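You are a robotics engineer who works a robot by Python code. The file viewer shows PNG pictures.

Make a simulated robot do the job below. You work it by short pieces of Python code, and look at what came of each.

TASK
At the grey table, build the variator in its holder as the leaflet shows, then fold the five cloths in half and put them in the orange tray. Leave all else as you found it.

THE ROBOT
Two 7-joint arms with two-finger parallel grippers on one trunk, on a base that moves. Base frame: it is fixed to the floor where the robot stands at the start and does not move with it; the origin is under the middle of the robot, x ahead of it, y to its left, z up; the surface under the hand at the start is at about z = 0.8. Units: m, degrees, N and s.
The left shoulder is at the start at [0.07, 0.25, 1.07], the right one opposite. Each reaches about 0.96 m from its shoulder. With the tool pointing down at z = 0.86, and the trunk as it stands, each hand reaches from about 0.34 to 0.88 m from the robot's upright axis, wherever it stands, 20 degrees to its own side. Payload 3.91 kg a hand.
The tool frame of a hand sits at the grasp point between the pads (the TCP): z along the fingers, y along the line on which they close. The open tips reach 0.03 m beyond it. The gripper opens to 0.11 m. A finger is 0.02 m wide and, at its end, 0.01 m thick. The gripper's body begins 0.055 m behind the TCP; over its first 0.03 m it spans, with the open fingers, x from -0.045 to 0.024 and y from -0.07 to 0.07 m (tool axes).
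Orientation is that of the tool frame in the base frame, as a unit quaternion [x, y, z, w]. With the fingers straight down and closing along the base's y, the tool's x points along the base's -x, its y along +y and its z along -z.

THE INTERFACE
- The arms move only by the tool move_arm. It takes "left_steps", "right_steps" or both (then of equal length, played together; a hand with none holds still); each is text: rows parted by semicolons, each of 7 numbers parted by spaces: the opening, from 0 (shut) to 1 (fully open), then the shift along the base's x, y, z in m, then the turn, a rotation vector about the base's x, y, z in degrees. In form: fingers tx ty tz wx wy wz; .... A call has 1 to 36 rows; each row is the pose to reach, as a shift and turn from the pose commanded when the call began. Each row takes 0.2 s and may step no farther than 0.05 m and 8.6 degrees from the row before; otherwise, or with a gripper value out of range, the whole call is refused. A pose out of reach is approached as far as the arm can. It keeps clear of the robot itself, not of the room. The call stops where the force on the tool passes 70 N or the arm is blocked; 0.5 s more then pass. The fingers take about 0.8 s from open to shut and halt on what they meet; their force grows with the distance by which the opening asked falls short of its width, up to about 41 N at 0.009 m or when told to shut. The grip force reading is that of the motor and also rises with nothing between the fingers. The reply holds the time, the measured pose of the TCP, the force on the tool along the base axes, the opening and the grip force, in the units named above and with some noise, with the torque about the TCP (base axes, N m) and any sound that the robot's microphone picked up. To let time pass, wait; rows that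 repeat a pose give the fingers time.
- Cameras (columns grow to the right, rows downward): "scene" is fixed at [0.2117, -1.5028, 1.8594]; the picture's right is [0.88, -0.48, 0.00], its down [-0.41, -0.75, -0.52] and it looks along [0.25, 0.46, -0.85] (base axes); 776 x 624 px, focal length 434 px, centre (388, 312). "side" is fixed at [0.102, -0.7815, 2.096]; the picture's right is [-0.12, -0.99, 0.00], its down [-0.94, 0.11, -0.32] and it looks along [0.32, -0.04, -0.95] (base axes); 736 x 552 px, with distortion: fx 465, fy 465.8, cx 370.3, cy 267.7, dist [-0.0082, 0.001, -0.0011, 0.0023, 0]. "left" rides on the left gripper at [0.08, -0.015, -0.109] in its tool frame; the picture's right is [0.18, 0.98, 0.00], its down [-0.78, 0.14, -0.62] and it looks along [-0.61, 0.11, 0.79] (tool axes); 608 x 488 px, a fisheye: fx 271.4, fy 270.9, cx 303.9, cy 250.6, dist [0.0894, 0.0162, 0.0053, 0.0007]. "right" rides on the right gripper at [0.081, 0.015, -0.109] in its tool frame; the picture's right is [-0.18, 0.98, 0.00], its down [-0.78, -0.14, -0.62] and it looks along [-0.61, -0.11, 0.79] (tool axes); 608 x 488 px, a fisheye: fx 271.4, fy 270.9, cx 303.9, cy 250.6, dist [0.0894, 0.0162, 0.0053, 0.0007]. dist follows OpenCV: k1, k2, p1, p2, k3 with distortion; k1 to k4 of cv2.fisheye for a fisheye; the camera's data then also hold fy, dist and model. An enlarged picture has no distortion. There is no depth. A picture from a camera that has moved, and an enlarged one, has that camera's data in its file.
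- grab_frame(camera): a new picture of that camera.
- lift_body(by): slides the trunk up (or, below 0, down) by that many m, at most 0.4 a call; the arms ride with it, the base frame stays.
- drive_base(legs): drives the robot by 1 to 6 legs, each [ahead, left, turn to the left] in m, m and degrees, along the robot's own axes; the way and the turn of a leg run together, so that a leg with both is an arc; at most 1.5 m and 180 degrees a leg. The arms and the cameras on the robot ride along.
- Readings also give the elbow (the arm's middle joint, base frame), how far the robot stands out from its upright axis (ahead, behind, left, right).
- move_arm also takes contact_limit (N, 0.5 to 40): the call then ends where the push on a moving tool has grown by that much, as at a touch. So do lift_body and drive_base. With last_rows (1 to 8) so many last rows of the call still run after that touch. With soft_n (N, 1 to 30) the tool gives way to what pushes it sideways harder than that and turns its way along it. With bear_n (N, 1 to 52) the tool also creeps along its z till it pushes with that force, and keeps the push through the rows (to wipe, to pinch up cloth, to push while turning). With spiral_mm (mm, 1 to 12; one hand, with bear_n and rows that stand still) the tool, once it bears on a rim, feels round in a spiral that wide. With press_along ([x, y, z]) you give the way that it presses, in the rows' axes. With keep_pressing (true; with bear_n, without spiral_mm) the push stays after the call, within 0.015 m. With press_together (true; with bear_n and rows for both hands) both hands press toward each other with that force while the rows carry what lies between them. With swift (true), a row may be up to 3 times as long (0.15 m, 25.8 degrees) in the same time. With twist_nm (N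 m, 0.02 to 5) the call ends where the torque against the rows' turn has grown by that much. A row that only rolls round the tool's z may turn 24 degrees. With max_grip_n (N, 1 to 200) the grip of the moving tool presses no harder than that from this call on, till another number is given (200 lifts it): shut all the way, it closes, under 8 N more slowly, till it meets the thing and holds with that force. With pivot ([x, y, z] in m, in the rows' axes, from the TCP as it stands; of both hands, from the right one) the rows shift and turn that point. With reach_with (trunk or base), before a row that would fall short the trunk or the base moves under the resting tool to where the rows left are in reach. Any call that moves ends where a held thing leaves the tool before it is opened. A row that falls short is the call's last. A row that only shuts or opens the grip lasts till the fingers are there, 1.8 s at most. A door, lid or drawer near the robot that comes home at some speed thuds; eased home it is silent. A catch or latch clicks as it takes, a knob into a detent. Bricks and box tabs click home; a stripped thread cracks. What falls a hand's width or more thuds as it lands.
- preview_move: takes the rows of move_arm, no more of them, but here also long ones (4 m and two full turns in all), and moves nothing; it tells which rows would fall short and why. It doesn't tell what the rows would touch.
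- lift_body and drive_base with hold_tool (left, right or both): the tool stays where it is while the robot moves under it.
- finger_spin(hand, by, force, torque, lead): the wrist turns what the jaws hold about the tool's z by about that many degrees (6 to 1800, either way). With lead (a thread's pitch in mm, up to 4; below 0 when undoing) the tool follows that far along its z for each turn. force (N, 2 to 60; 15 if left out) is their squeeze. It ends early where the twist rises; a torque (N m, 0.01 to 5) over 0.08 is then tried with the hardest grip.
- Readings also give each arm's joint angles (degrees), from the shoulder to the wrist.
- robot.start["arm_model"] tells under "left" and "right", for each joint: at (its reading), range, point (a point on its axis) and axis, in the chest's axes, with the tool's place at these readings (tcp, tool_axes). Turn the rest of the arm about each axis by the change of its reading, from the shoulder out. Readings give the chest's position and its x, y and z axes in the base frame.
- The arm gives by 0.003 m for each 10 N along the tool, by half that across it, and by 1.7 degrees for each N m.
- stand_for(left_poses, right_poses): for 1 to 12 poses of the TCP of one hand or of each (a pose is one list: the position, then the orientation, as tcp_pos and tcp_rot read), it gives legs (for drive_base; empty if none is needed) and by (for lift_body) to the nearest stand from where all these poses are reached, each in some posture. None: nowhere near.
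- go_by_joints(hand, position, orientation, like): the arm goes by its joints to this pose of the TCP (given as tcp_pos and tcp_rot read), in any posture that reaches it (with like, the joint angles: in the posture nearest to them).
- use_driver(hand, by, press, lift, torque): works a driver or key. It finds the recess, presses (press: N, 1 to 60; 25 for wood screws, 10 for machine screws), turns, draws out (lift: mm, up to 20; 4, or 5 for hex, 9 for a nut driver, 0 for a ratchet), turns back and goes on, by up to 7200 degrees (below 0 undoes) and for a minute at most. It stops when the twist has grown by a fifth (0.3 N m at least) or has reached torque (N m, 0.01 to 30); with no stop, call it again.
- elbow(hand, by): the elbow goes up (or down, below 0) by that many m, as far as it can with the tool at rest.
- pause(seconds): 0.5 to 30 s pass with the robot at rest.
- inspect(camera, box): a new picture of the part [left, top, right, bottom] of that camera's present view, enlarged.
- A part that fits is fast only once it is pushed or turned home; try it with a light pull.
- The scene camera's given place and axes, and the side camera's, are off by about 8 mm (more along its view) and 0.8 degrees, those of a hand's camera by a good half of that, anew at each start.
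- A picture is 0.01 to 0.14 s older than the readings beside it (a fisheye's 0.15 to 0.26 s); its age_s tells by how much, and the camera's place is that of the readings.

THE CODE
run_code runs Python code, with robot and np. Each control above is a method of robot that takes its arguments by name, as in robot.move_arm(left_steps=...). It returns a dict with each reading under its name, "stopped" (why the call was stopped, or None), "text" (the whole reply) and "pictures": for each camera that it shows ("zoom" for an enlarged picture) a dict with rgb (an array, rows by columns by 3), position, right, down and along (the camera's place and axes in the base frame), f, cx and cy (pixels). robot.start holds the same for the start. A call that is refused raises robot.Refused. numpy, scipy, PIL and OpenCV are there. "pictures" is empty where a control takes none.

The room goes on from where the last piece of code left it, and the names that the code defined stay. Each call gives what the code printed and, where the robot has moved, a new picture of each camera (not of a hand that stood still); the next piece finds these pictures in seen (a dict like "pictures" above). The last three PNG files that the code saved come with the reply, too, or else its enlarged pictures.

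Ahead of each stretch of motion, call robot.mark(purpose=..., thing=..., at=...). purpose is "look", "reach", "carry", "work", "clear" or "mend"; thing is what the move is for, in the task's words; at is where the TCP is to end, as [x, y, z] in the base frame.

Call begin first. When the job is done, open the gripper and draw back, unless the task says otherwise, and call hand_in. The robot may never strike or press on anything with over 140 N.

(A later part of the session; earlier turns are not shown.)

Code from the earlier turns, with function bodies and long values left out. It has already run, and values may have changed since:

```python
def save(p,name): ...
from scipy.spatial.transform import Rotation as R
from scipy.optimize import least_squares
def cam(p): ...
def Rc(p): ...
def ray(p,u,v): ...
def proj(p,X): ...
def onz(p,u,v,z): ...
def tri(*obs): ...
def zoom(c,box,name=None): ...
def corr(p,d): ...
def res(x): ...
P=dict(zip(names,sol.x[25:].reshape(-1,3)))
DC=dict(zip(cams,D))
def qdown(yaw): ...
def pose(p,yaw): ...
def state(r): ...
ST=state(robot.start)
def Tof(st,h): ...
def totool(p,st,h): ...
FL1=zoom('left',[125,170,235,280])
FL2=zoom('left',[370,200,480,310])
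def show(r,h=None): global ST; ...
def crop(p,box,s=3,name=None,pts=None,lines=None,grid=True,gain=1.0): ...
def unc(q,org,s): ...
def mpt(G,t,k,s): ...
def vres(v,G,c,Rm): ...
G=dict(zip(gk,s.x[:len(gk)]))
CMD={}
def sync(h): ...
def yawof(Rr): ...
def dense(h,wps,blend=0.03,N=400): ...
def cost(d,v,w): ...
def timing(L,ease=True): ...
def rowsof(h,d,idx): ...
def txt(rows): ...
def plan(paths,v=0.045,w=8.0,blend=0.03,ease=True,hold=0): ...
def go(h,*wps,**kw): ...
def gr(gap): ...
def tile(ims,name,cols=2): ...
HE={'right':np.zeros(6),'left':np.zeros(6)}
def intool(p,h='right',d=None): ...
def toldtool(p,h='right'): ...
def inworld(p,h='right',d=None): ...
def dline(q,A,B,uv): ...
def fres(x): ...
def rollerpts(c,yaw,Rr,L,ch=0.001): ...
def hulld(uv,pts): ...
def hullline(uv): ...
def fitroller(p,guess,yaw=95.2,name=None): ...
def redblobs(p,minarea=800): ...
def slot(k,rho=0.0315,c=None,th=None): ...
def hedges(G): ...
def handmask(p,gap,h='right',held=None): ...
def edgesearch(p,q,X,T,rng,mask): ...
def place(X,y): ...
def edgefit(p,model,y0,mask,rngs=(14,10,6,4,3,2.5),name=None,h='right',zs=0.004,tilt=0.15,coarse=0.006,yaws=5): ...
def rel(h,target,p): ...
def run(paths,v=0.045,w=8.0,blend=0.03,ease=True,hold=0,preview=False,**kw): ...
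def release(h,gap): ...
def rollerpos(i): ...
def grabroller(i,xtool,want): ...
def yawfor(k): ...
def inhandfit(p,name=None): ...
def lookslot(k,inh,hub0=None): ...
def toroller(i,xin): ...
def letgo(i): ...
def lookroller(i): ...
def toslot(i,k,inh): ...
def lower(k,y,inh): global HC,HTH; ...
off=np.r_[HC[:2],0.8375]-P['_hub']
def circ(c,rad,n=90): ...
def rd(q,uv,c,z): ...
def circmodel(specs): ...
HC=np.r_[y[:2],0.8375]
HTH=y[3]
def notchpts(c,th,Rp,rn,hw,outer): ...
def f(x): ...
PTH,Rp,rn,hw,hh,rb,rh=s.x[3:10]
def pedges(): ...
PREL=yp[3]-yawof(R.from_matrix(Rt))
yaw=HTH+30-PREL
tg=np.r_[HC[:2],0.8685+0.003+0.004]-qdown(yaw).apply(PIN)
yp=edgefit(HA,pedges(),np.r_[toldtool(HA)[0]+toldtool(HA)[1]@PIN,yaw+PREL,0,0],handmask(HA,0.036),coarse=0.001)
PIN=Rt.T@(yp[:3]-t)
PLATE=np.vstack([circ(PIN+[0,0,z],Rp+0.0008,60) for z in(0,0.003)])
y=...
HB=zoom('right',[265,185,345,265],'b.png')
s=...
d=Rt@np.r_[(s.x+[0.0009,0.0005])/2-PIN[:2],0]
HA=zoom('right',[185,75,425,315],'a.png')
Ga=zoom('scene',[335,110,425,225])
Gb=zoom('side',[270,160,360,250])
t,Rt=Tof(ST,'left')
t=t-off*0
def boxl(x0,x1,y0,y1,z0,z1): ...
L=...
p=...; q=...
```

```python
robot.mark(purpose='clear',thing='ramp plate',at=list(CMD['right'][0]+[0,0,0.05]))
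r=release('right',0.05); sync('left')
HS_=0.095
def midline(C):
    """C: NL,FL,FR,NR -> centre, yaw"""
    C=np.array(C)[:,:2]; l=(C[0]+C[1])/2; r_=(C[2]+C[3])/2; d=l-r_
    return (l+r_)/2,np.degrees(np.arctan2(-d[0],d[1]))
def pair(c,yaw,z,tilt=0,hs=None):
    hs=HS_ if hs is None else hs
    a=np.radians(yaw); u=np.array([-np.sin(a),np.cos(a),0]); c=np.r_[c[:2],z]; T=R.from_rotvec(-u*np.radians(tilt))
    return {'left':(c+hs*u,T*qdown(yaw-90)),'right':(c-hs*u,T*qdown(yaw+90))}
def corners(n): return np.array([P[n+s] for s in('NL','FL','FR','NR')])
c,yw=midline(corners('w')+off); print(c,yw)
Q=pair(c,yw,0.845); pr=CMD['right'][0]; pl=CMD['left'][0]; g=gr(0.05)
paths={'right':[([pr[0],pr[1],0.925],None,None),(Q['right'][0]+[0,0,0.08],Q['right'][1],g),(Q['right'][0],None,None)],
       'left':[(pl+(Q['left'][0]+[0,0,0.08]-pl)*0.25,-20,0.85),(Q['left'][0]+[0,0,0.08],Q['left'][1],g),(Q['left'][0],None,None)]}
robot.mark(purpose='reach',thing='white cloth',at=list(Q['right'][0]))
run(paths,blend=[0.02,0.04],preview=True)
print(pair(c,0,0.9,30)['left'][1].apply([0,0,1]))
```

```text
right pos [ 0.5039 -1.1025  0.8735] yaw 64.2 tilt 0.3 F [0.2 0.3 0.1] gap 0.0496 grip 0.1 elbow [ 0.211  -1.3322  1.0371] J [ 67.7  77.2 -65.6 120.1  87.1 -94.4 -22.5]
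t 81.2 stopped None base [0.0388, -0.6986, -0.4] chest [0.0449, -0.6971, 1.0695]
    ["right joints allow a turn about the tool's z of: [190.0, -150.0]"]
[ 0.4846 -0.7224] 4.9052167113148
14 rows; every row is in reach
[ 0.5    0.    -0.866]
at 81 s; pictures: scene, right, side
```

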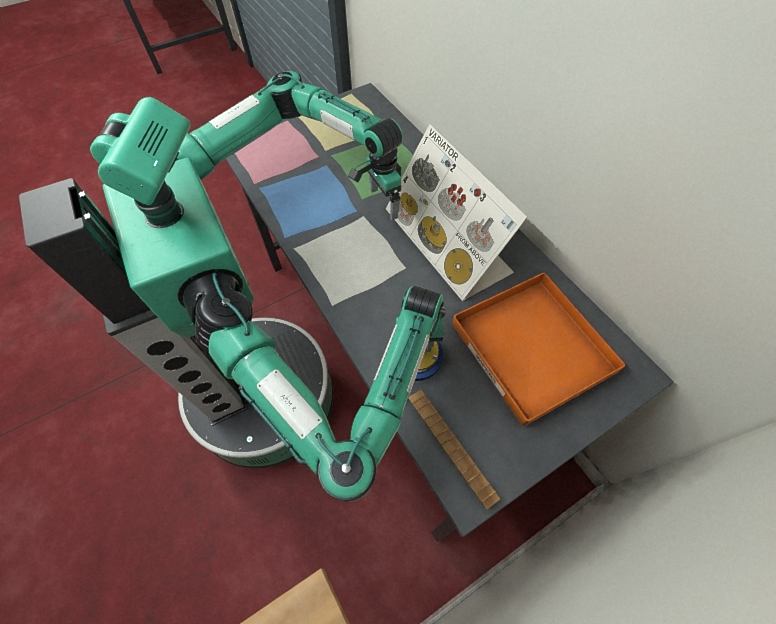

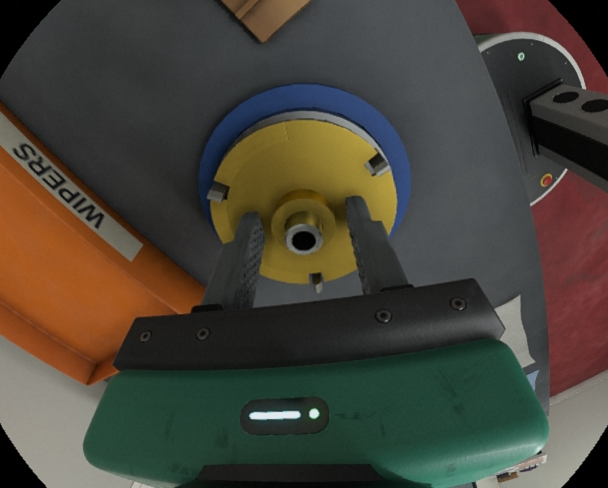

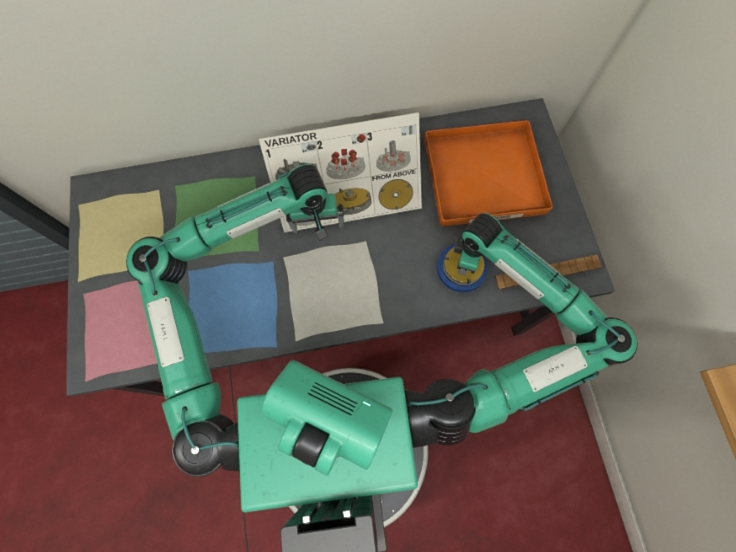

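```python
r=run(paths,blend=[0.02,0.04],hold=2)
zoom('scene',[385,315,450,385],'a.png'); zoom('side',[430,235,495,298],'b.png')
WL=zoom('left',[130,90,480,330]); WR=zoom('right',[130,90,480,330])
```

```text
left pos [ 0.4761 -0.6269  0.8456] yaw -85.1 tilt 0.3 F [-0.1  0.2 -0.2] gap 0.049 grip 0.0 elbow [ 0.4621 -0.2562  1.03  ] J [ 83.4  31.3 -88.5 122.7  84.3 -91.3   6.5]
right pos [ 0.493  -0.8162  0.843 ] yaw 94.8 tilt 0.1 F [0. 0. 0.] gap 0.0496 grip 0.0 elbow [ 0.4271 -1.1791  0.9968] J [ 76.4  38.4 -80.7 123.3  81.4 -96.4 -11.4]
t 85.2 stopped None base [0.0388, -0.6986, -0.4] chest [0.0452, -0.6955, 1.0696]
    ["left joints allow a turn about the tool's z of: [170.0, -170.0]", "right joints allow a turn about the tool's z of: [180.0, -160.0]"]
at 85 s; pictures: scene, right, left, side, a.png, b.png
```

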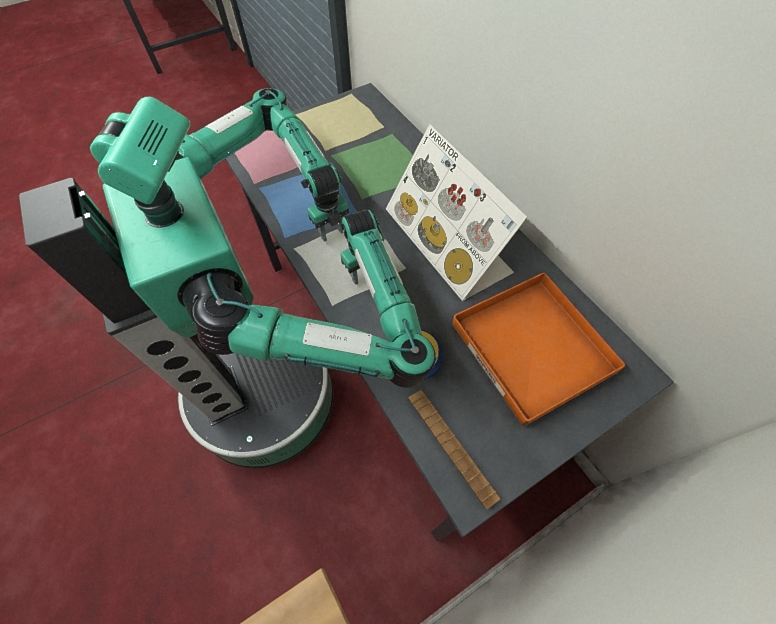

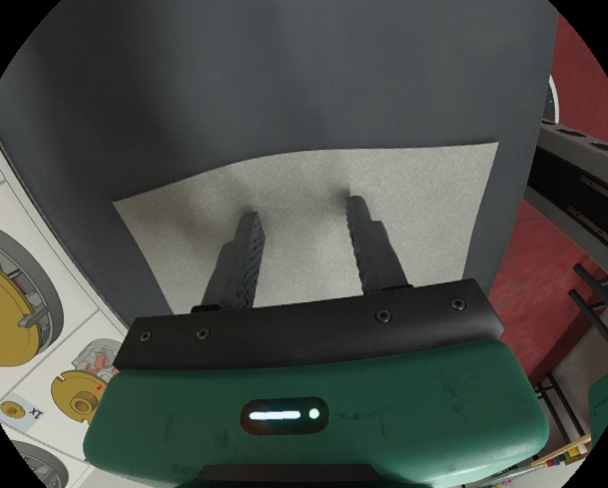

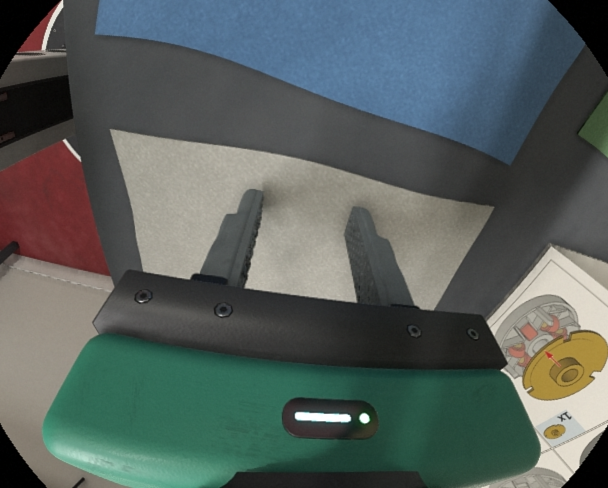

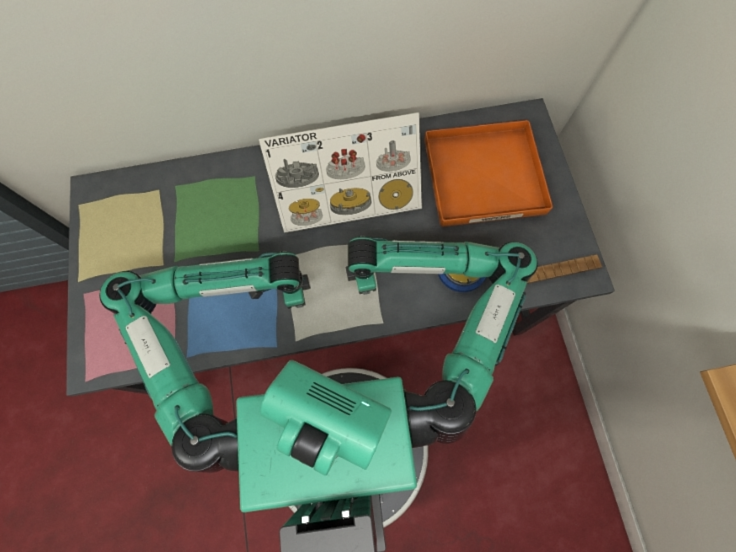

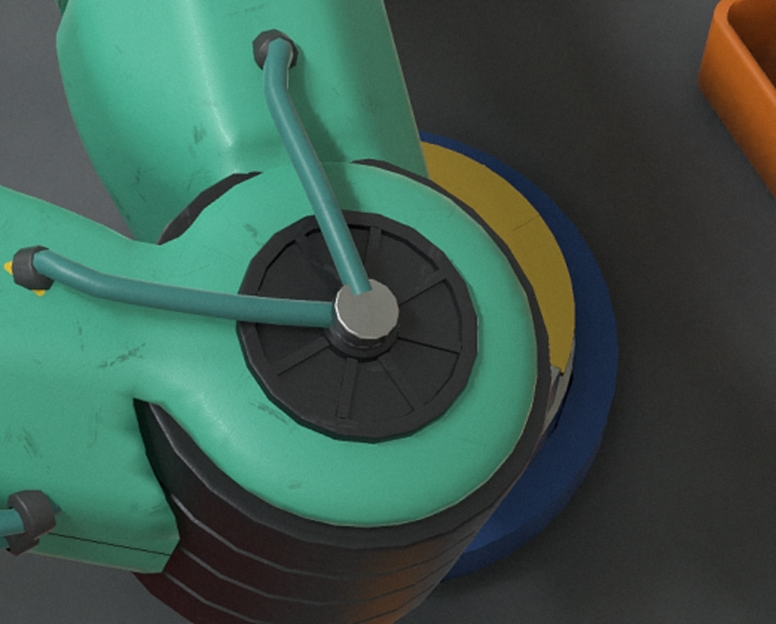

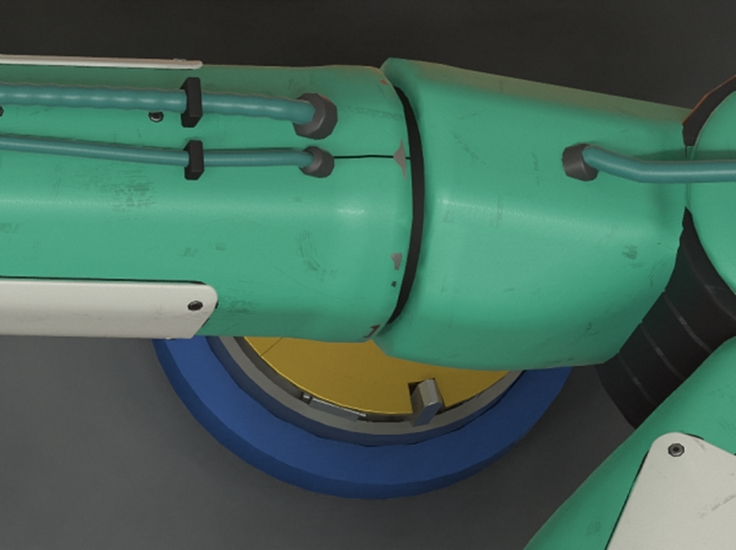

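```python
FL3=zoom('left',[235,160,385,300])
tile([crop(FL1,[250,20,560,330],1.6,gain=1.6),crop(FL2,[50,50,360,360],1.6,gain=1.6),crop(FL3,[0,90,310,400],1.6,gain=1.6),crop(FL3,[298,150,608,460],1.6,gain=1.6)],'a.png')
```

```text
at 85 s; pictures: a.png
```

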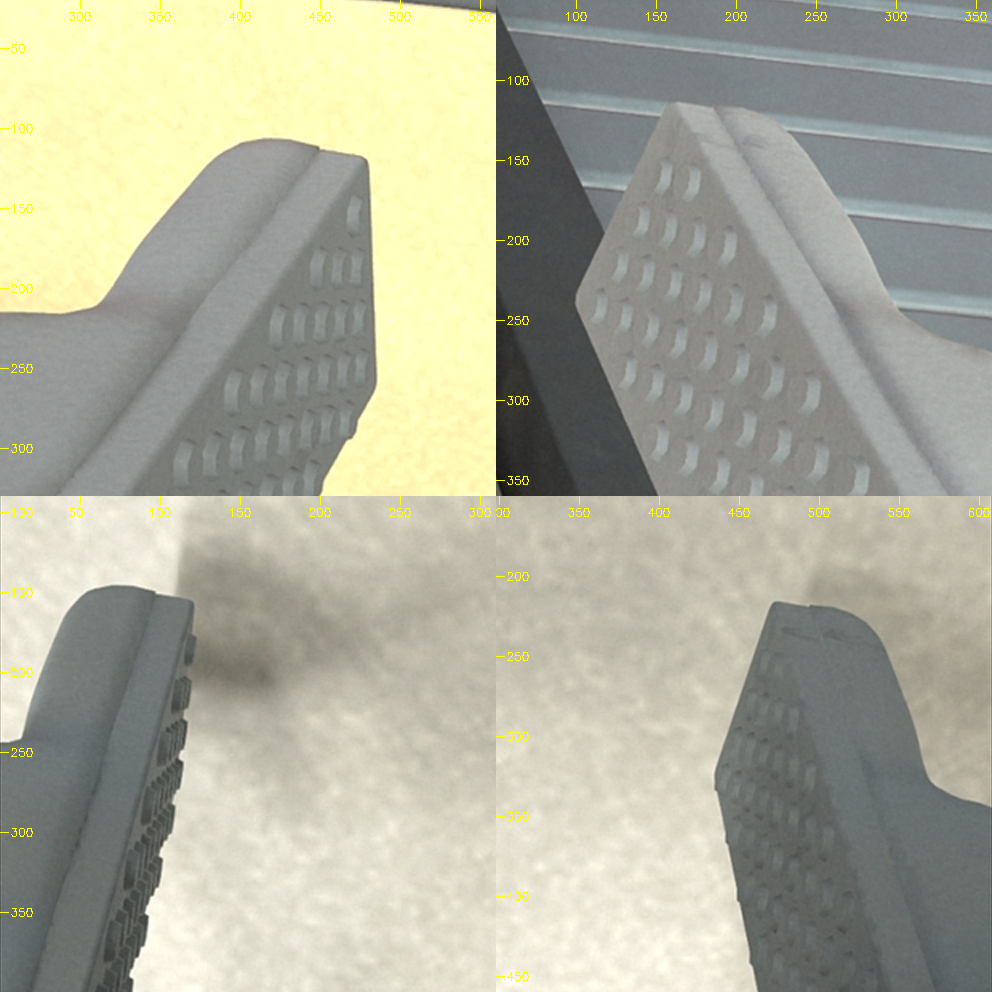

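```python
def fl(d):
    out=[]; e,a,nt,nx=0.00078,0.00972,0.00346,0.00017
    for p,s,g,near,notch,far in[(FL1,-1,0.11,(480,118),(449,111),(485,262)),(FL2,1,0.11,(159,113),(187,116),(99,238)),(FL3,-1,0.049,(121,154),(96,149),None),(FL3,1,0.049,(470,215),(494,218),(434,325))]:
        q=intool(p,'left',d); y=s*(g/2+e)
        out+=list(proj(q,[a,y,0.03])[0]-near)+list(proj(q,[a+nx,y+s*nt,0.03])[0]-notch)
        if far: out+=list((proj(q,[-a,y,0.03])[0]-far)/1.5)
    return np.r_[out,d[:3]/0.004,d[3:]/np.radians(0.4)]
s=least_squares(fl,np.zeros(6),x_scale=0.001); HE['left']=s.x; print(s.x[:3]*1000,np.degrees(s.x[3:]),np.sqrt(np.mean(s.fun**2)))
def edgecheck(h,p,uv1,uv2):
    """two corners of a side edge (0.25 m apart): gives height and middle"""
    q=inworld(p,h); L=lambda z:np.linalg.norm(onz(q,*uv1,z)-onz(q,*uv2,z))
    z=0.803
    for _ in range(5): z+=(L(z)-0.25)/((L(z)-L(z+0.001))/0.001)
    a,b=onz(q,*uv1,z),onz(q,*uv2,z); t,Rt=toldtool(p,h); print(h,'z',round(z,4),a,b,'middle in tool',Rt.T@((a+b)/2-t)); return (a+b)/2
edgecheck('right',seen['right'],(112,202),(498,142)); edgecheck('left',seen['left'],(110,129),(494,206));
```

```text
[-3.7341  0.1288  3.3127] [ 0.6097  0.0488 -0.1196] 0.5014670473639856
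right z 0.8028 [ 0.6214 -0.8383  0.8028] [ 0.372  -0.8556  0.8028] middle in tool [ 0.031  -0.0013  0.0403]
left z 0.8021 [ 0.3488 -0.6063  0.8021] [ 0.5983 -0.5899  0.8021] middle in tool [0.0283 0.0008 0.0432]
at 85 s; pictures: none, as the robot has not moved
```

```python
robot.mark(purpose='work',thing='white cloth',at=[0.493,-0.816,0.832])
g=gr(0.05)
def rowsz(zs,gs): return txt([[g_,0,0,z,0,0,0] for z,g_ in zip(zs,gs)])
r=robot.move_arm(left_steps=rowsz([-0.005,-0.009,-0.009,-0.009,-0.009],[g]*5),right_steps=rowsz([-0.004,-0.007,-0.007,-0.007,-0.007],[g]*5),bear_n=7,max_grip_n=200)
show(r)
```

```text
left pos [ 0.4756 -0.6265  0.8322] yaw -85.1 tilt 0.1 F [ 0.  -0.2  7.8] gap 0.049 grip 0.0 elbow [ 0.461 -0.256  1.022] J [ 82.1  31.3 -89.4 122.5  82.4 -90.6   6.2]
right pos [ 0.4925 -0.8165  0.8321] yaw 94.8 tilt 0.1 F [-0.4 -0.8  7.8] gap 0.0496 grip 0.2 elbow [ 0.426  -1.1789  0.9912] J [ 75.4  38.4 -81.4 123.   79.9 -95.7 -11.8]
t 86.4 stopped None base [0.0388, -0.6986, -0.4] chest [0.0446, -0.6957, 1.0699]
    ["left joints allow a turn about the tool's z of: [170.0, -170.0]", "right joints allow a turn about the tool's z of: [190.0, -160.0]"]
at 86 s; pictures: scene, right, left, side
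```

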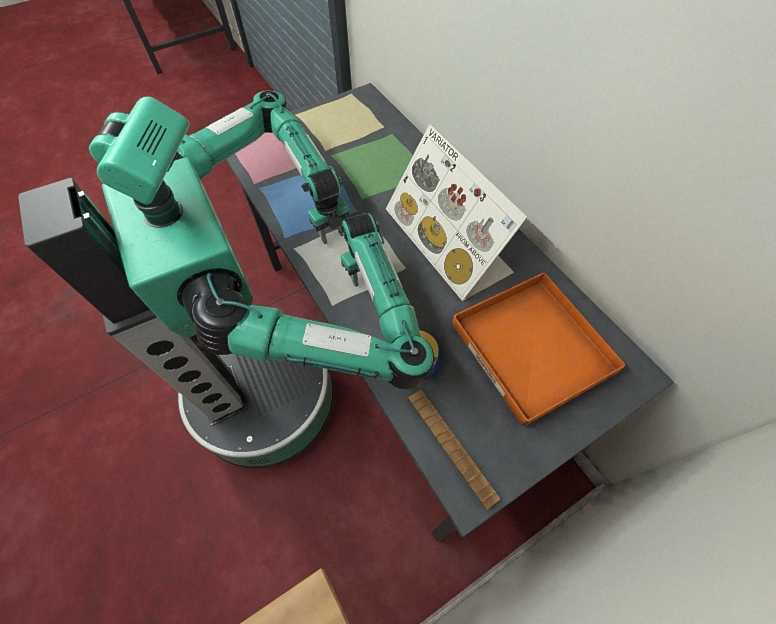

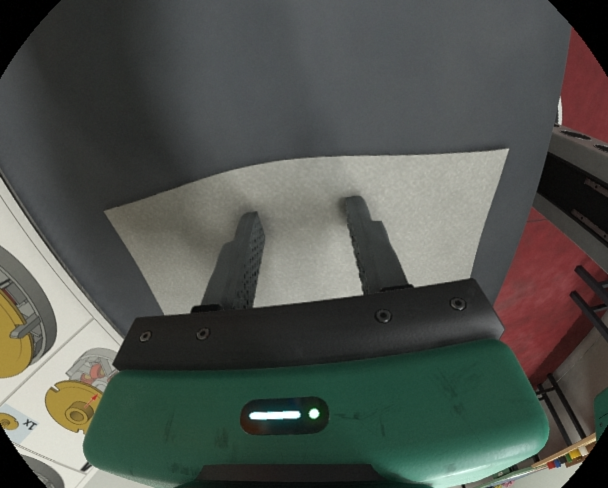

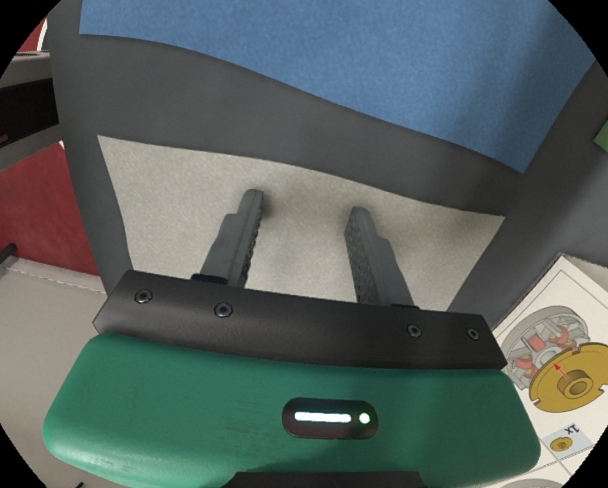

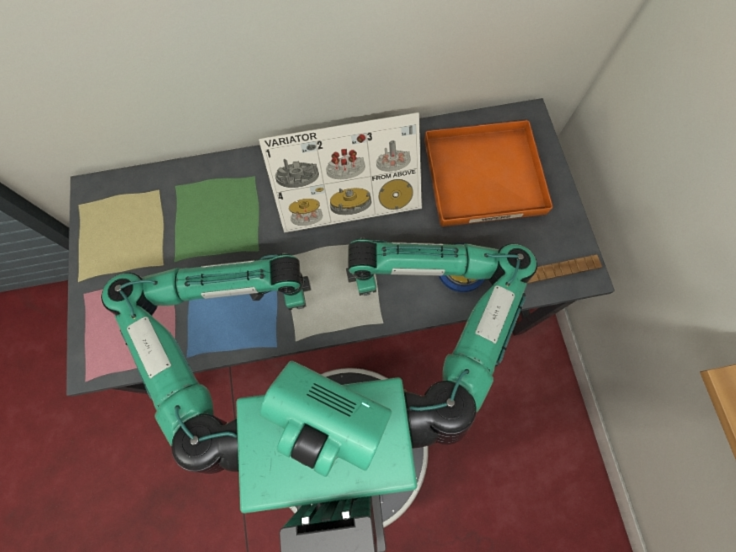

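```python
gs=list(np.linspace(g,0,9)[1:])+[0]
r=robot.move_arm(left_steps=rowsz([0]*9,gs),right_steps=rowsz([0]*9,gs),bear_n=7); show(r)
zoom('right',[200,120,410,300],'a.png'); zoom('left',[200,120,410,300],'b.png');
```

```text
left pos [ 0.4753 -0.6268  0.8322] yaw -84.9 tilt 0.2 F [ 0.3 -0.4  6.8] gap 0.0027 grip 17.3 elbow [ 0.462  -0.256   1.0219] J [ 82.1  31.3 -89.4 122.6  82.2 -90.6   6.5]
right pos [ 0.4931 -0.816   0.832 ] yaw 94.8 tilt 0.1 F [1.  1.4 6.9] gap 0.0021 grip 40.4 elbow [ 0.426  -1.1801  0.99  ] J [ 75.3  38.4 -81.3 123.   79.8 -95.6 -11.8]
t 94.6 stopped None base [0.0388, -0.6986, -0.4] chest [0.045, -0.6955, 1.0697]
    ["left joints allow a turn about the tool's z of: [170.0, -170.0]", "right joints allow a turn about the tool's z of: [190.0, -160.0]"]
at 95 s; pictures: scene, right, left, side, a.png, b.png
```

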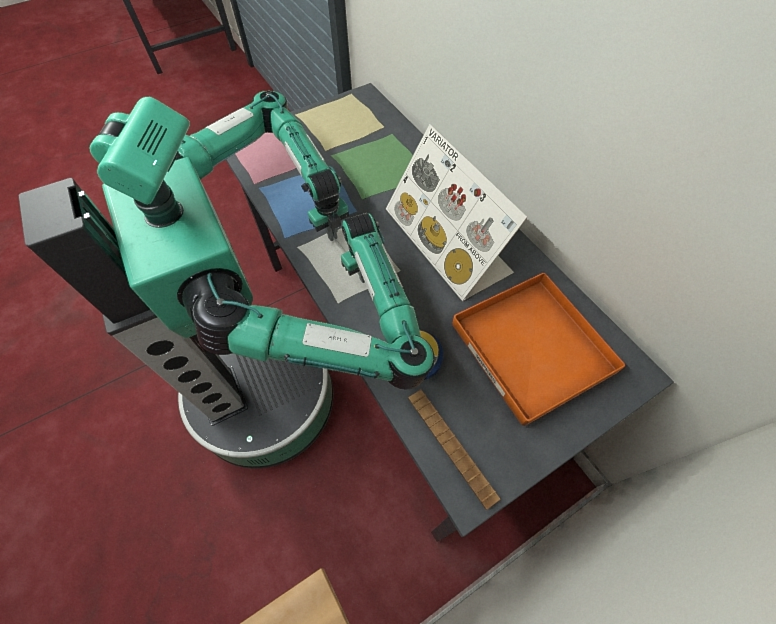

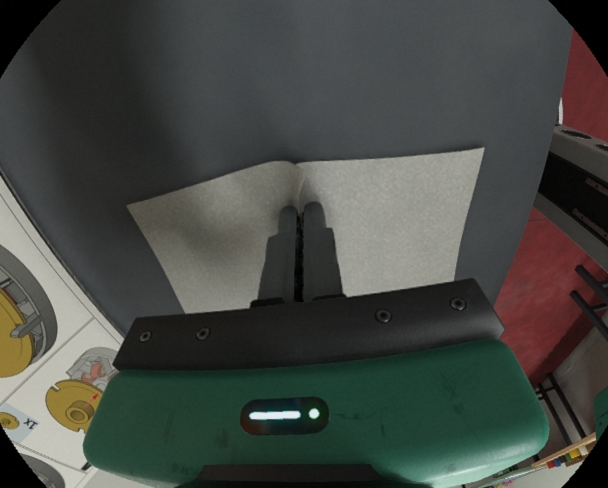

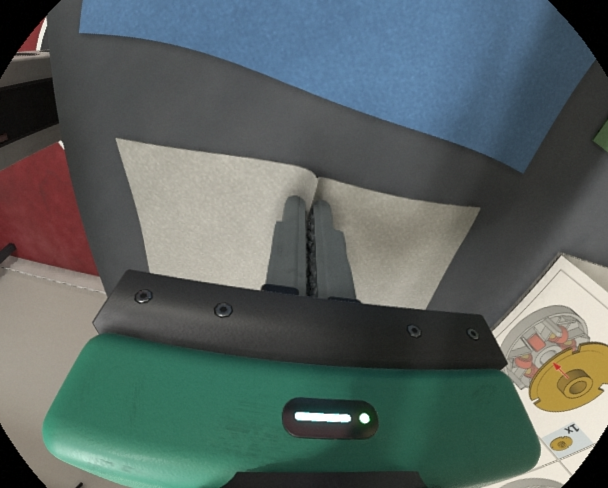

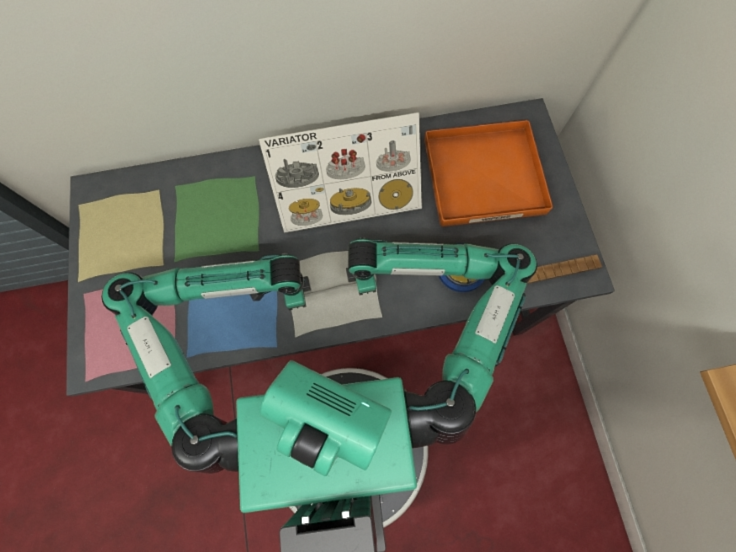

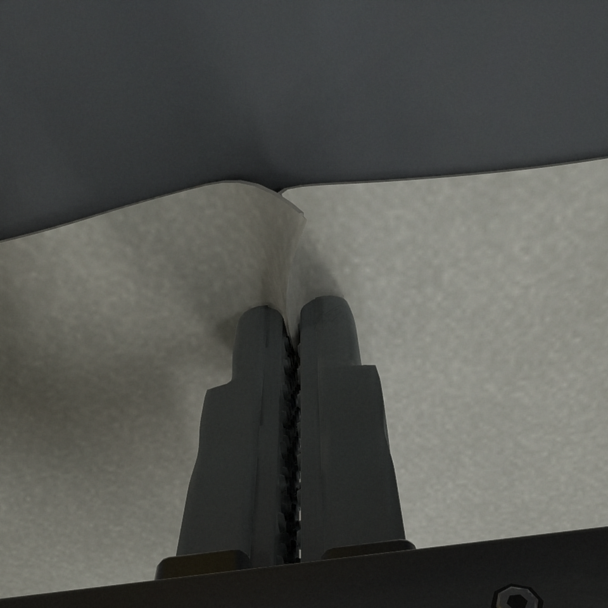

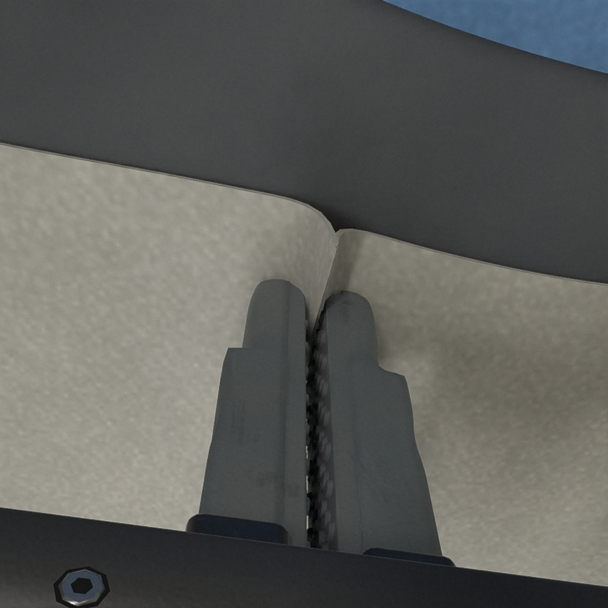

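```python
def base(): b=ST['robot x, y, heading']; return np.array(b[:2]),float(b[2])
def r2w(xy):
    b,hd=base(); a=np.radians(hd); return b+np.array([[np.cos(a),-np.sin(a)],[np.sin(a),np.cos(a)]])@np.array(xy)
def syncboth(g=None):
    for h in('left','right'):
        sync(h)
        if g is not None: CMD[h][2]=g
def both(*steps):
    """steps: (centre, yaw, z, tilt, grip)"""
    out={'left':[],'right':[]}
    for c,yaw,z,tilt,g in steps:
        Q=pair(c,yaw,z,tilt)
        for h in out: out[h].append((Q[h][0],Q[h][1],g))
    return out
def mid():
    l,r_=CMD['left'][0],CMD['right'][0]; d=l-r_; return (l+r_)/2,np.degrees(np.arctan2(-d[0],d[1]))
syncboth(0.0); m,yw=mid(); cc=r2w([0.6,0])
robot.mark(purpose='work',thing='white cloth',at=[cc[0],cc[1]-0.095,1.05])
paths=both((m,yw,0.99,0,0),(cc,base()[1],1.05,0,0))
run(paths,v=0.028,blend=0.04,preview=True)
r=run(paths,v=0.028,blend=0.04)
zoom('scene',[320,160,440,290],'a.png'); zoom('right',[180,70,430,290],'b.png');
```

```text
13 rows; every row is in reach
left pos [ 0.6396 -0.6078  1.0466] yaw -90.4 tilt 0.3 F [-0.4 -2.4 -0.6] gap 0.0027 grip 17.4 elbow [ 0.468 -0.286  1.16 ] J [ 103.7   26.5  -84.1   90.1  102.5 -101.6  -24.6]
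right pos [ 0.6383 -0.7986  1.0457] yaw 89.7 tilt 0.2 F [-0.1  2.7 -0.1] gap 0.0021 grip 40.2 elbow [ 0.4649 -1.116   1.1491] J [ 102.    27.8  -81.8   91.1  100.8 -103.4  -24.5]
t 98.4 stopped None base [0.0388, -0.6986, -0.4] chest [0.0461, -0.6955, 1.0705]
    ["left joints allow a turn about the tool's z of: [140.0, -200.0]", "right joints allow a turn about the tool's z of: [200.0, -140.0]"]
at 99 s; pictures: scene, right, left, side, a.png, b.png
```

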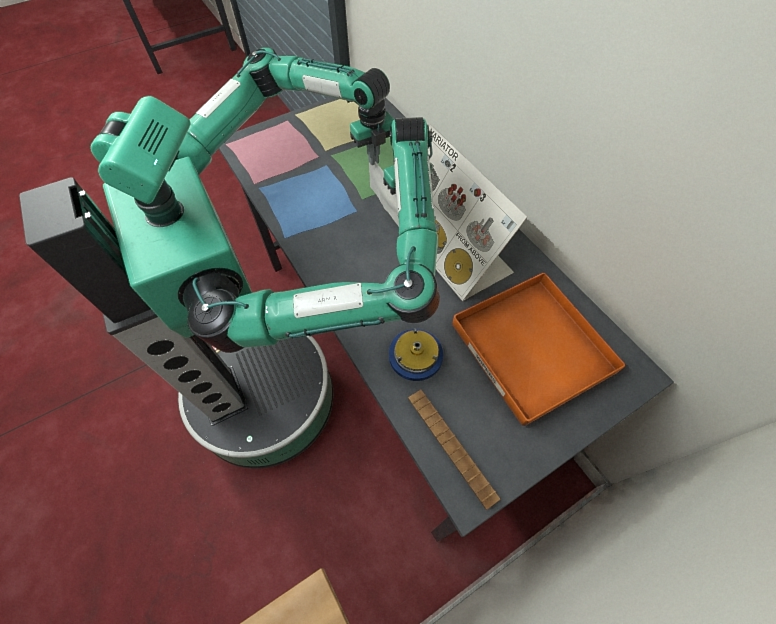

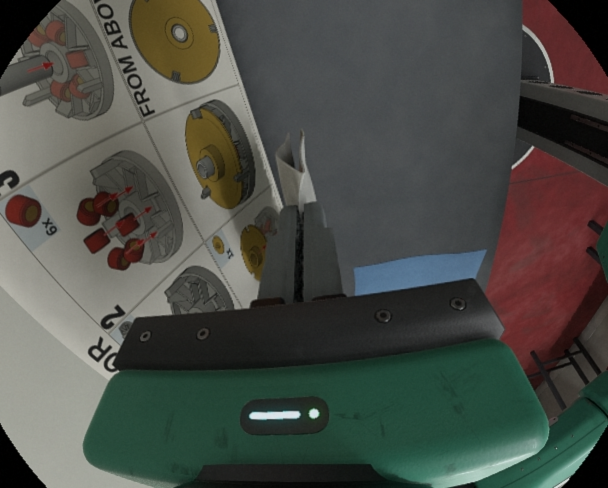

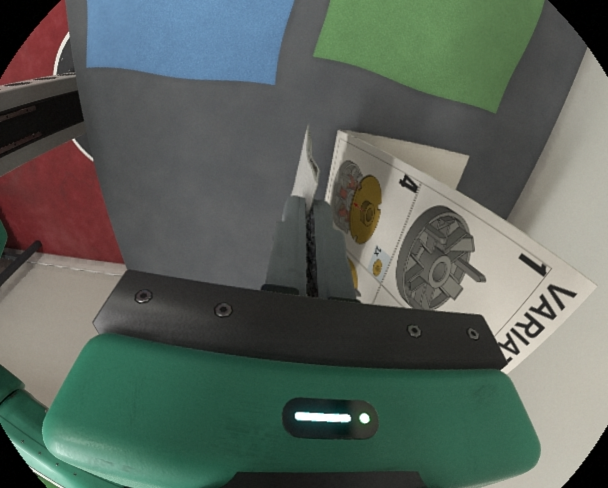

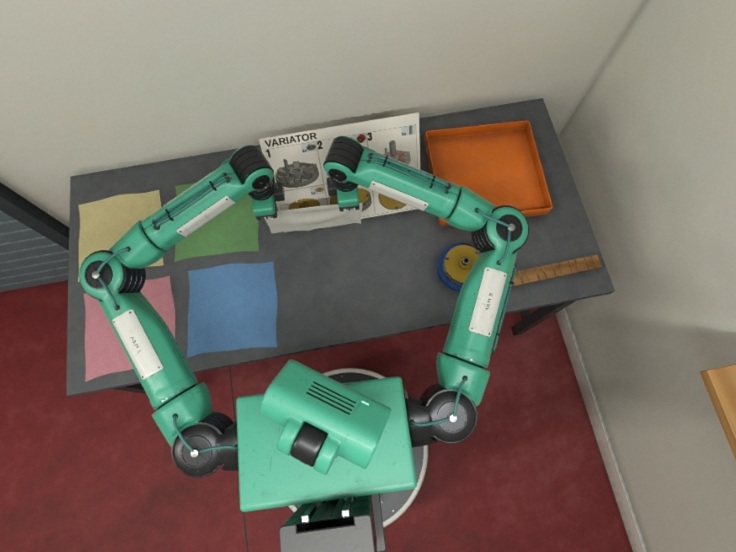

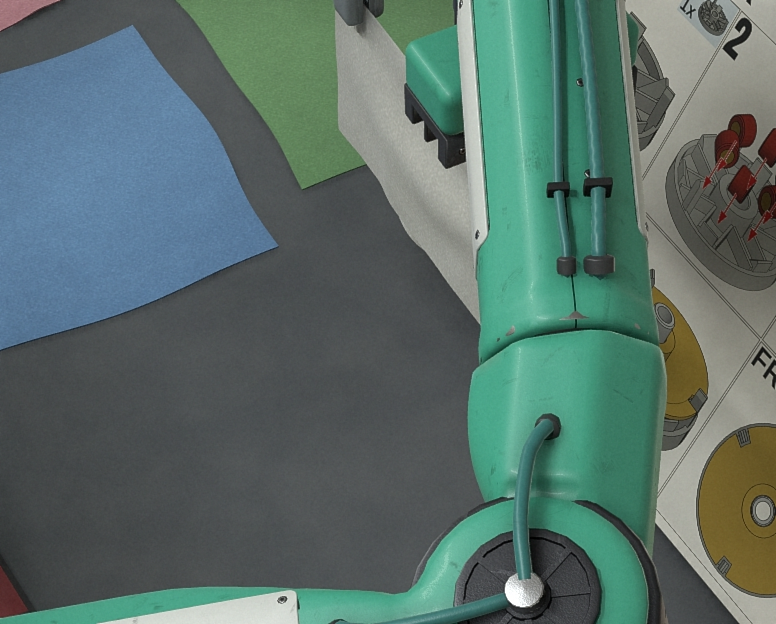

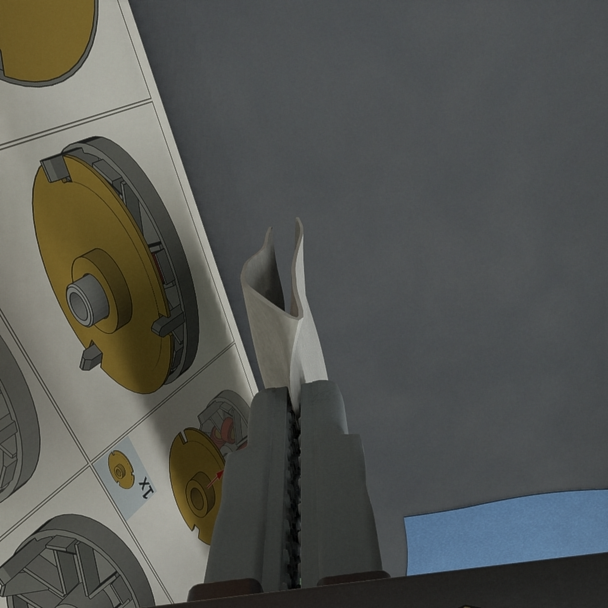

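```python
def legto(x,y,hd):
    b,h0=base(); a=np.radians(h0); d=np.array([[np.cos(a),np.sin(a)],[-np.sin(a),np.cos(a)]])@(np.array([x,y])-b); th=np.radians(hd-h0)
    V=np.eye(2) if abs(th)<1e-4 else np.array([[np.sin(th),-(1-np.cos(th))],[1-np.cos(th),np.sin(th)]])/th
    return [float(v) for v in np.linalg.solve(V,d)]+[float(hd-h0)]
def simleg(leg,pts,n=8):
    b,h0=base(); out=[]
    for s_ in np.linspace(0,1,n):
        th=np.radians(leg[2])*s_; V=np.eye(2) if abs(th)<1e-4 else np.array([[np.sin(th),-(1-np.cos(th))],[1-np.cos(th),np.sin(th)]])/th
        Rz=lambda a:np.array([[np.cos(a),-np.sin(a)],[np.sin(a),np.cos(a)]]); a=np.radians(h0)
        o=b+Rz(a)@V@(np.array(leg[:2])*s_); out.append(np.r_[o,np.ravel([o+Rz(a+th)@np.array(p) for p in pts])])
    return np.array(out)
def drive(leg):
    g={h:CMD[h][2] for h in CMD}; hd0=base()[1]; r0={h:CMD[h][1] for h in CMD}
    r=robot.drive_base(legs=[leg] if np.ndim(leg)==1 else leg); show(r); syncboth()
    for h in CMD:
        Rr=R.from_euler('z',base()[1]-hd0,degrees=True)*r0[h]
        if np.degrees((Rr*CMD[h][1].inv()).magnitude())<0.8: CMD[h][1]=Rr
    return r
zoom('scene',[385,315,450,385],'a.png')
leg=legto(0.125,-0.895,-19); print(leg); print(simleg(leg,[(0.6,0.125),(0.43,-0.415)]))
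robot.mark(purpose='carry',thing='white cloth',at=[0.8,-1.34,0.85])
r=drive(leg)
```

```text
[0.11857895502016912, -0.17985710043196815, -18.6]
[[ 0.0388 -0.6986  0.6397 -0.5778  0.4659 -1.1166]
 [ 0.055  -0.7248  0.6608 -0.632   0.4622 -1.1621]
 [ 0.0699 -0.7517  0.6793 -0.6871  0.4564 -1.2075]
 [ 0.0835 -0.7793  0.6953 -0.743   0.4485 -1.2525]
 [ 0.0959 -0.8075  0.7087 -0.7995  0.4386 -1.297 ]
 [ 0.107  -0.8362  0.7195 -0.8567  0.4266 -1.3411]
 [ 0.1167 -0.8654  0.7276 -0.9143  0.4125 -1.3846]
 [ 0.125  -0.895   0.733  -0.9722  0.3965 -1.4274]]
left pos [ 0.7233 -1.0021  1.0467] yaw -109.2 tilt 0.3 F [-1.  -1.8 -0.2] gap 0.0027 grip 17.7 elbow [ 0.6661 -0.6429  1.1601] J [ 103.7   26.5  -84.1   90.2  102.5 -101.6  -24.6]
right pos [ 0.6602 -1.1821  1.0461] yaw 70.9 tilt 0.2 F [ 0.6  2.6 -0.2] gap 0.0021 grip 40.2 elbow [ 0.393  -1.4269  1.1492] J [ 102.    27.9  -81.7   91.2  100.9 -103.4  -24.5]
t 101.8 stopped None base [0.1317, -0.8939, -18.8] chest [0.1334, -0.8935, 1.0704]
at 102 s; pictures: scene, right, left, side, a.png
```

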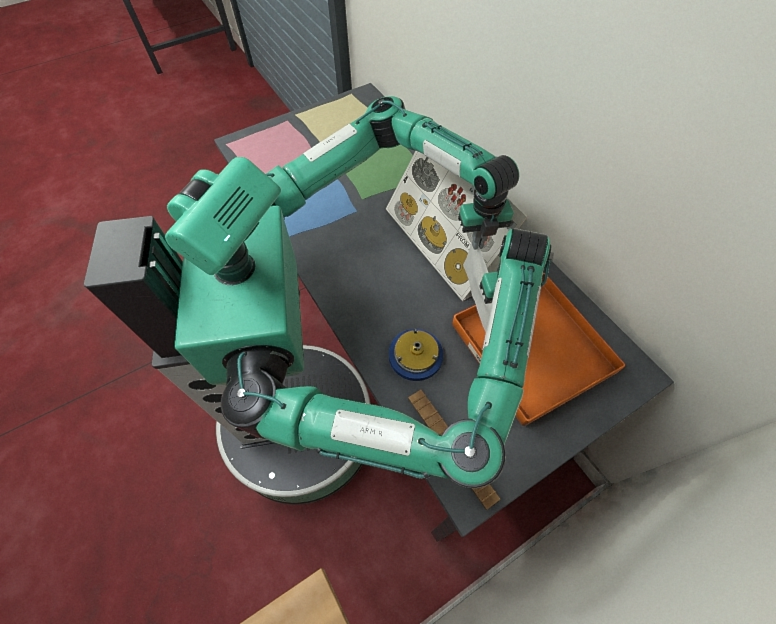

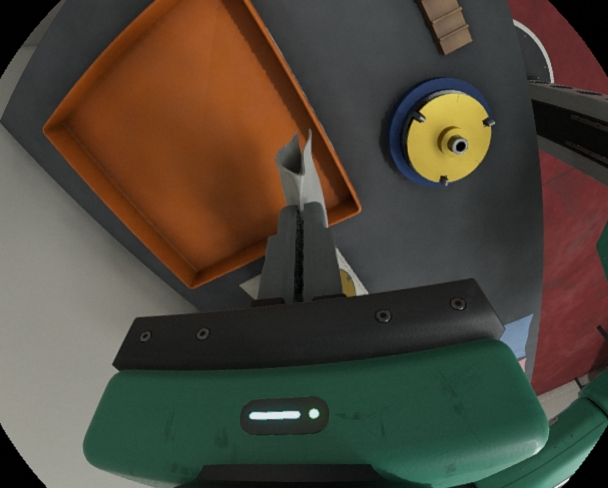

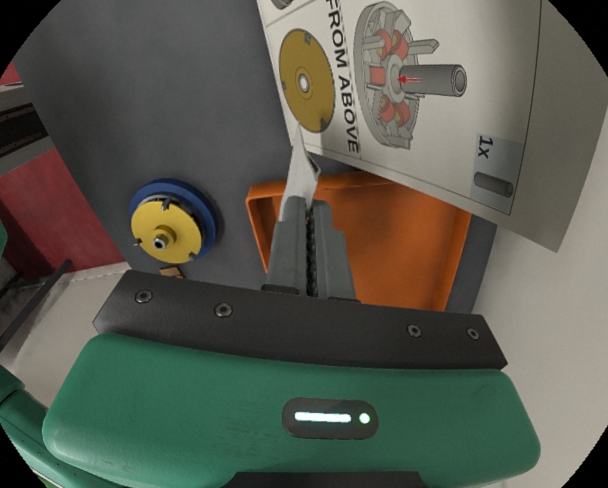

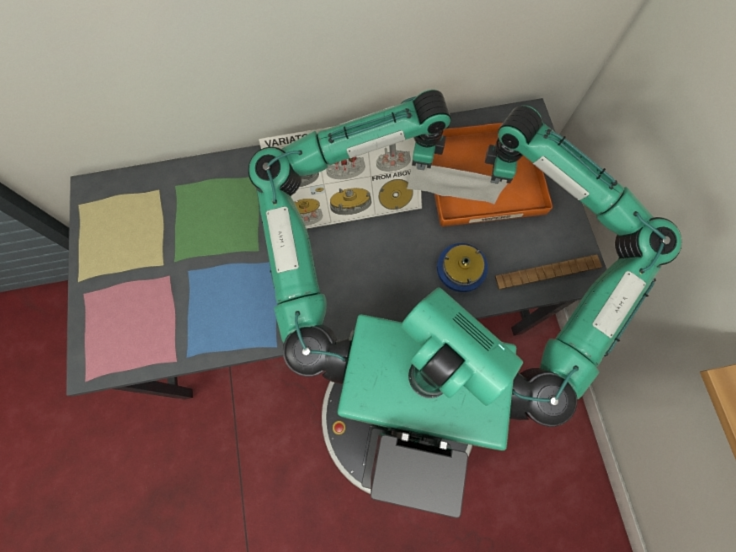

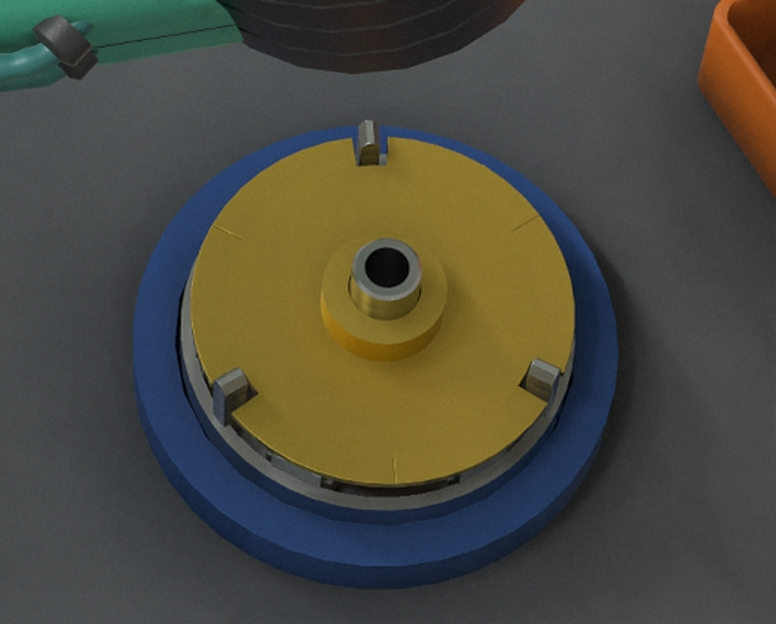

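```python
qr=inworld(seen['right'],'right'); ql=inworld(seen['left'],'left')
print('sleeve',onz(qr,459,145,0.8685),onz(ql,160,242,0.8685))
print('tray',[onz(qr,*uv,0.838) for uv in[(360,210),(192,289),(43,130)]])
print('leaflet',onz(ql,557,252,1.063))
TR=zoom('right',[30,0,380,300],'a.png')
HS_=0.0942
YC=-1.243
m,yw=mid()
paths=both(((0.76,-1.21),-8,1.03,8,0),((0.905,YC),-1,0.985,25,0),((0.905,YC),-1,0.945,25,0))
run(paths,v=0.035,w=5,blend=[0.06,0.02],preview=True)
```

```text
sleeve [ 0.503  -1.1066  0.8685] [ 0.5019 -1.0976  0.8685]
tray [array([ 0.6402, -1.0631,  0.838 ]), array([ 0.9516, -1.0606,  0.838 ]), array([ 0.9461, -1.3934,  0.838 ])]
leaflet [ 0.8523 -1.0119  1.063 ]
12 rows; every row is in reach
at 103 s; pictures: scene, side, a.png
```

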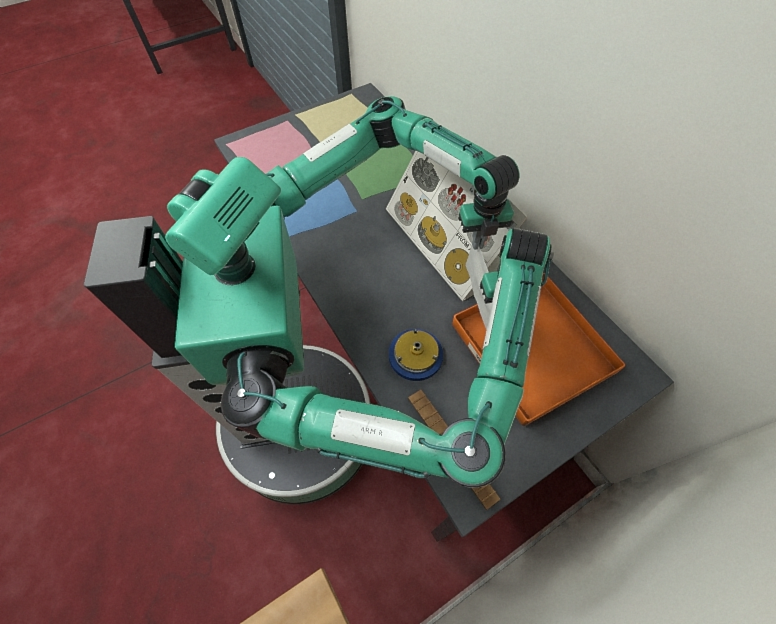

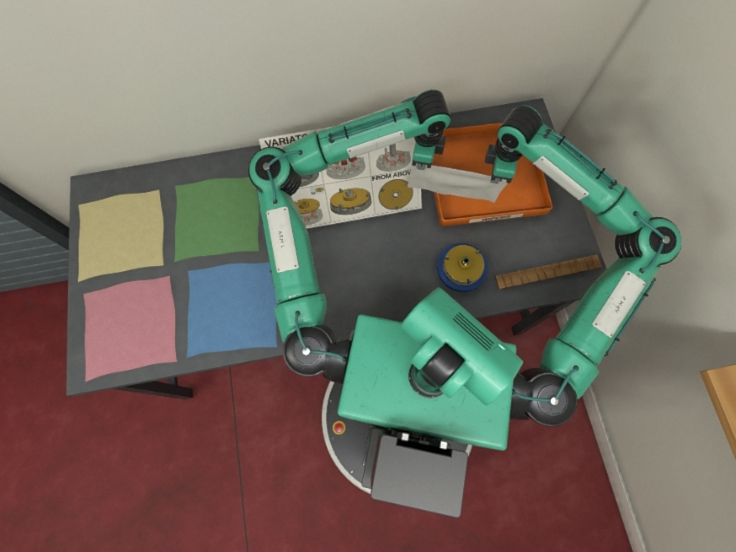

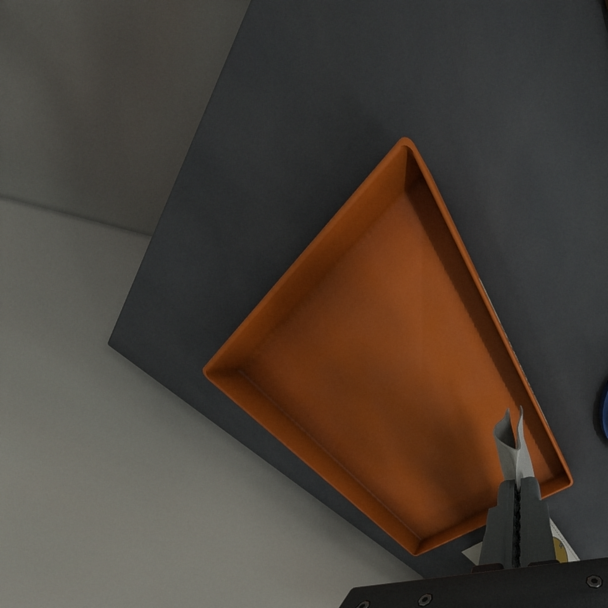

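```python
paths=both(((0.735,-1.205),-9,1.03,5,0),((0.905,YC),-1,0.985,25,0),((0.905,YC),-1,0.948,25,0))
r=run(paths,v=0.035,w=5,blend=[0.06,0.02])
zoom('right',[180,70,430,290],'a.png')
r=run(both(((0.875,YC),-1,0.922,25,0),((0.835,YC),-1,0.88,25,0)),v=0.014,blend=0.02)
zoom('right',[130,70,430,300],'b.png'); zoom('left',[180,70,480,300],'c.png');
```

```text
left pos [ 0.9069 -1.1488  0.9476] yaw -91.3 tilt 24.8 F [-1.2 -0.3  0.1] gap 0.0025 grip 17.2 elbow [ 0.6502 -0.8161  1.1199] J [ 97.5   1.6 -96.7  48.4  77.2 -79.3 -23.8]
right pos [ 0.9041 -1.3368  0.9482] yaw 88.7 tilt 24.9 F [ 0.   1.7 -0.7] gap 0.0021 grip 40.4 elbow [ 0.4509 -1.366   1.0849] J [ 91.8  16.3 -82.8  43.7  81.4 -71.6 -80. ]
t 106.6 stopped None base [0.1317, -0.8938, -18.8] chest [0.1343, -0.8946, 1.0698]
    ["left joints allow a turn about the tool's z of: [140.0, -200.0]", "right joints allow a turn about the tool's z of: [250.0, -90.0]"]
left pos [ 0.836  -1.1495  0.88  ] yaw -91.2 tilt 24.7 F [-1.   0.2 -0.1] gap 0.0025 grip 16.7 elbow [ 0.6609 -0.7879  1.0989] J [  94.6    5.9 -100.2   66.6   73.2  -78.2   -8.3]
right pos [ 0.8321 -1.3376  0.8797] yaw 88.7 tilt 25.1 F [ 0.2  1.4 -0.7] gap 0.0021 grip 40.2 elbow [ 0.392  -1.4392  1.05  ] J [ 86.5  29.8 -85.7  68.5  76.8 -67.7 -67.3]
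t 109.3 stopped None base [0.1317, -0.8938, -18.8] chest [0.1338, -0.8949, 1.0697]
    ["left joints allow a turn about the tool's z of: [160.0, -220.0]", "right joints allow a turn about the tool's z of: [290.0, -100.0]"]
at 109 s; pictures: scene, right, left, side, a.png, b.png, c.png
```

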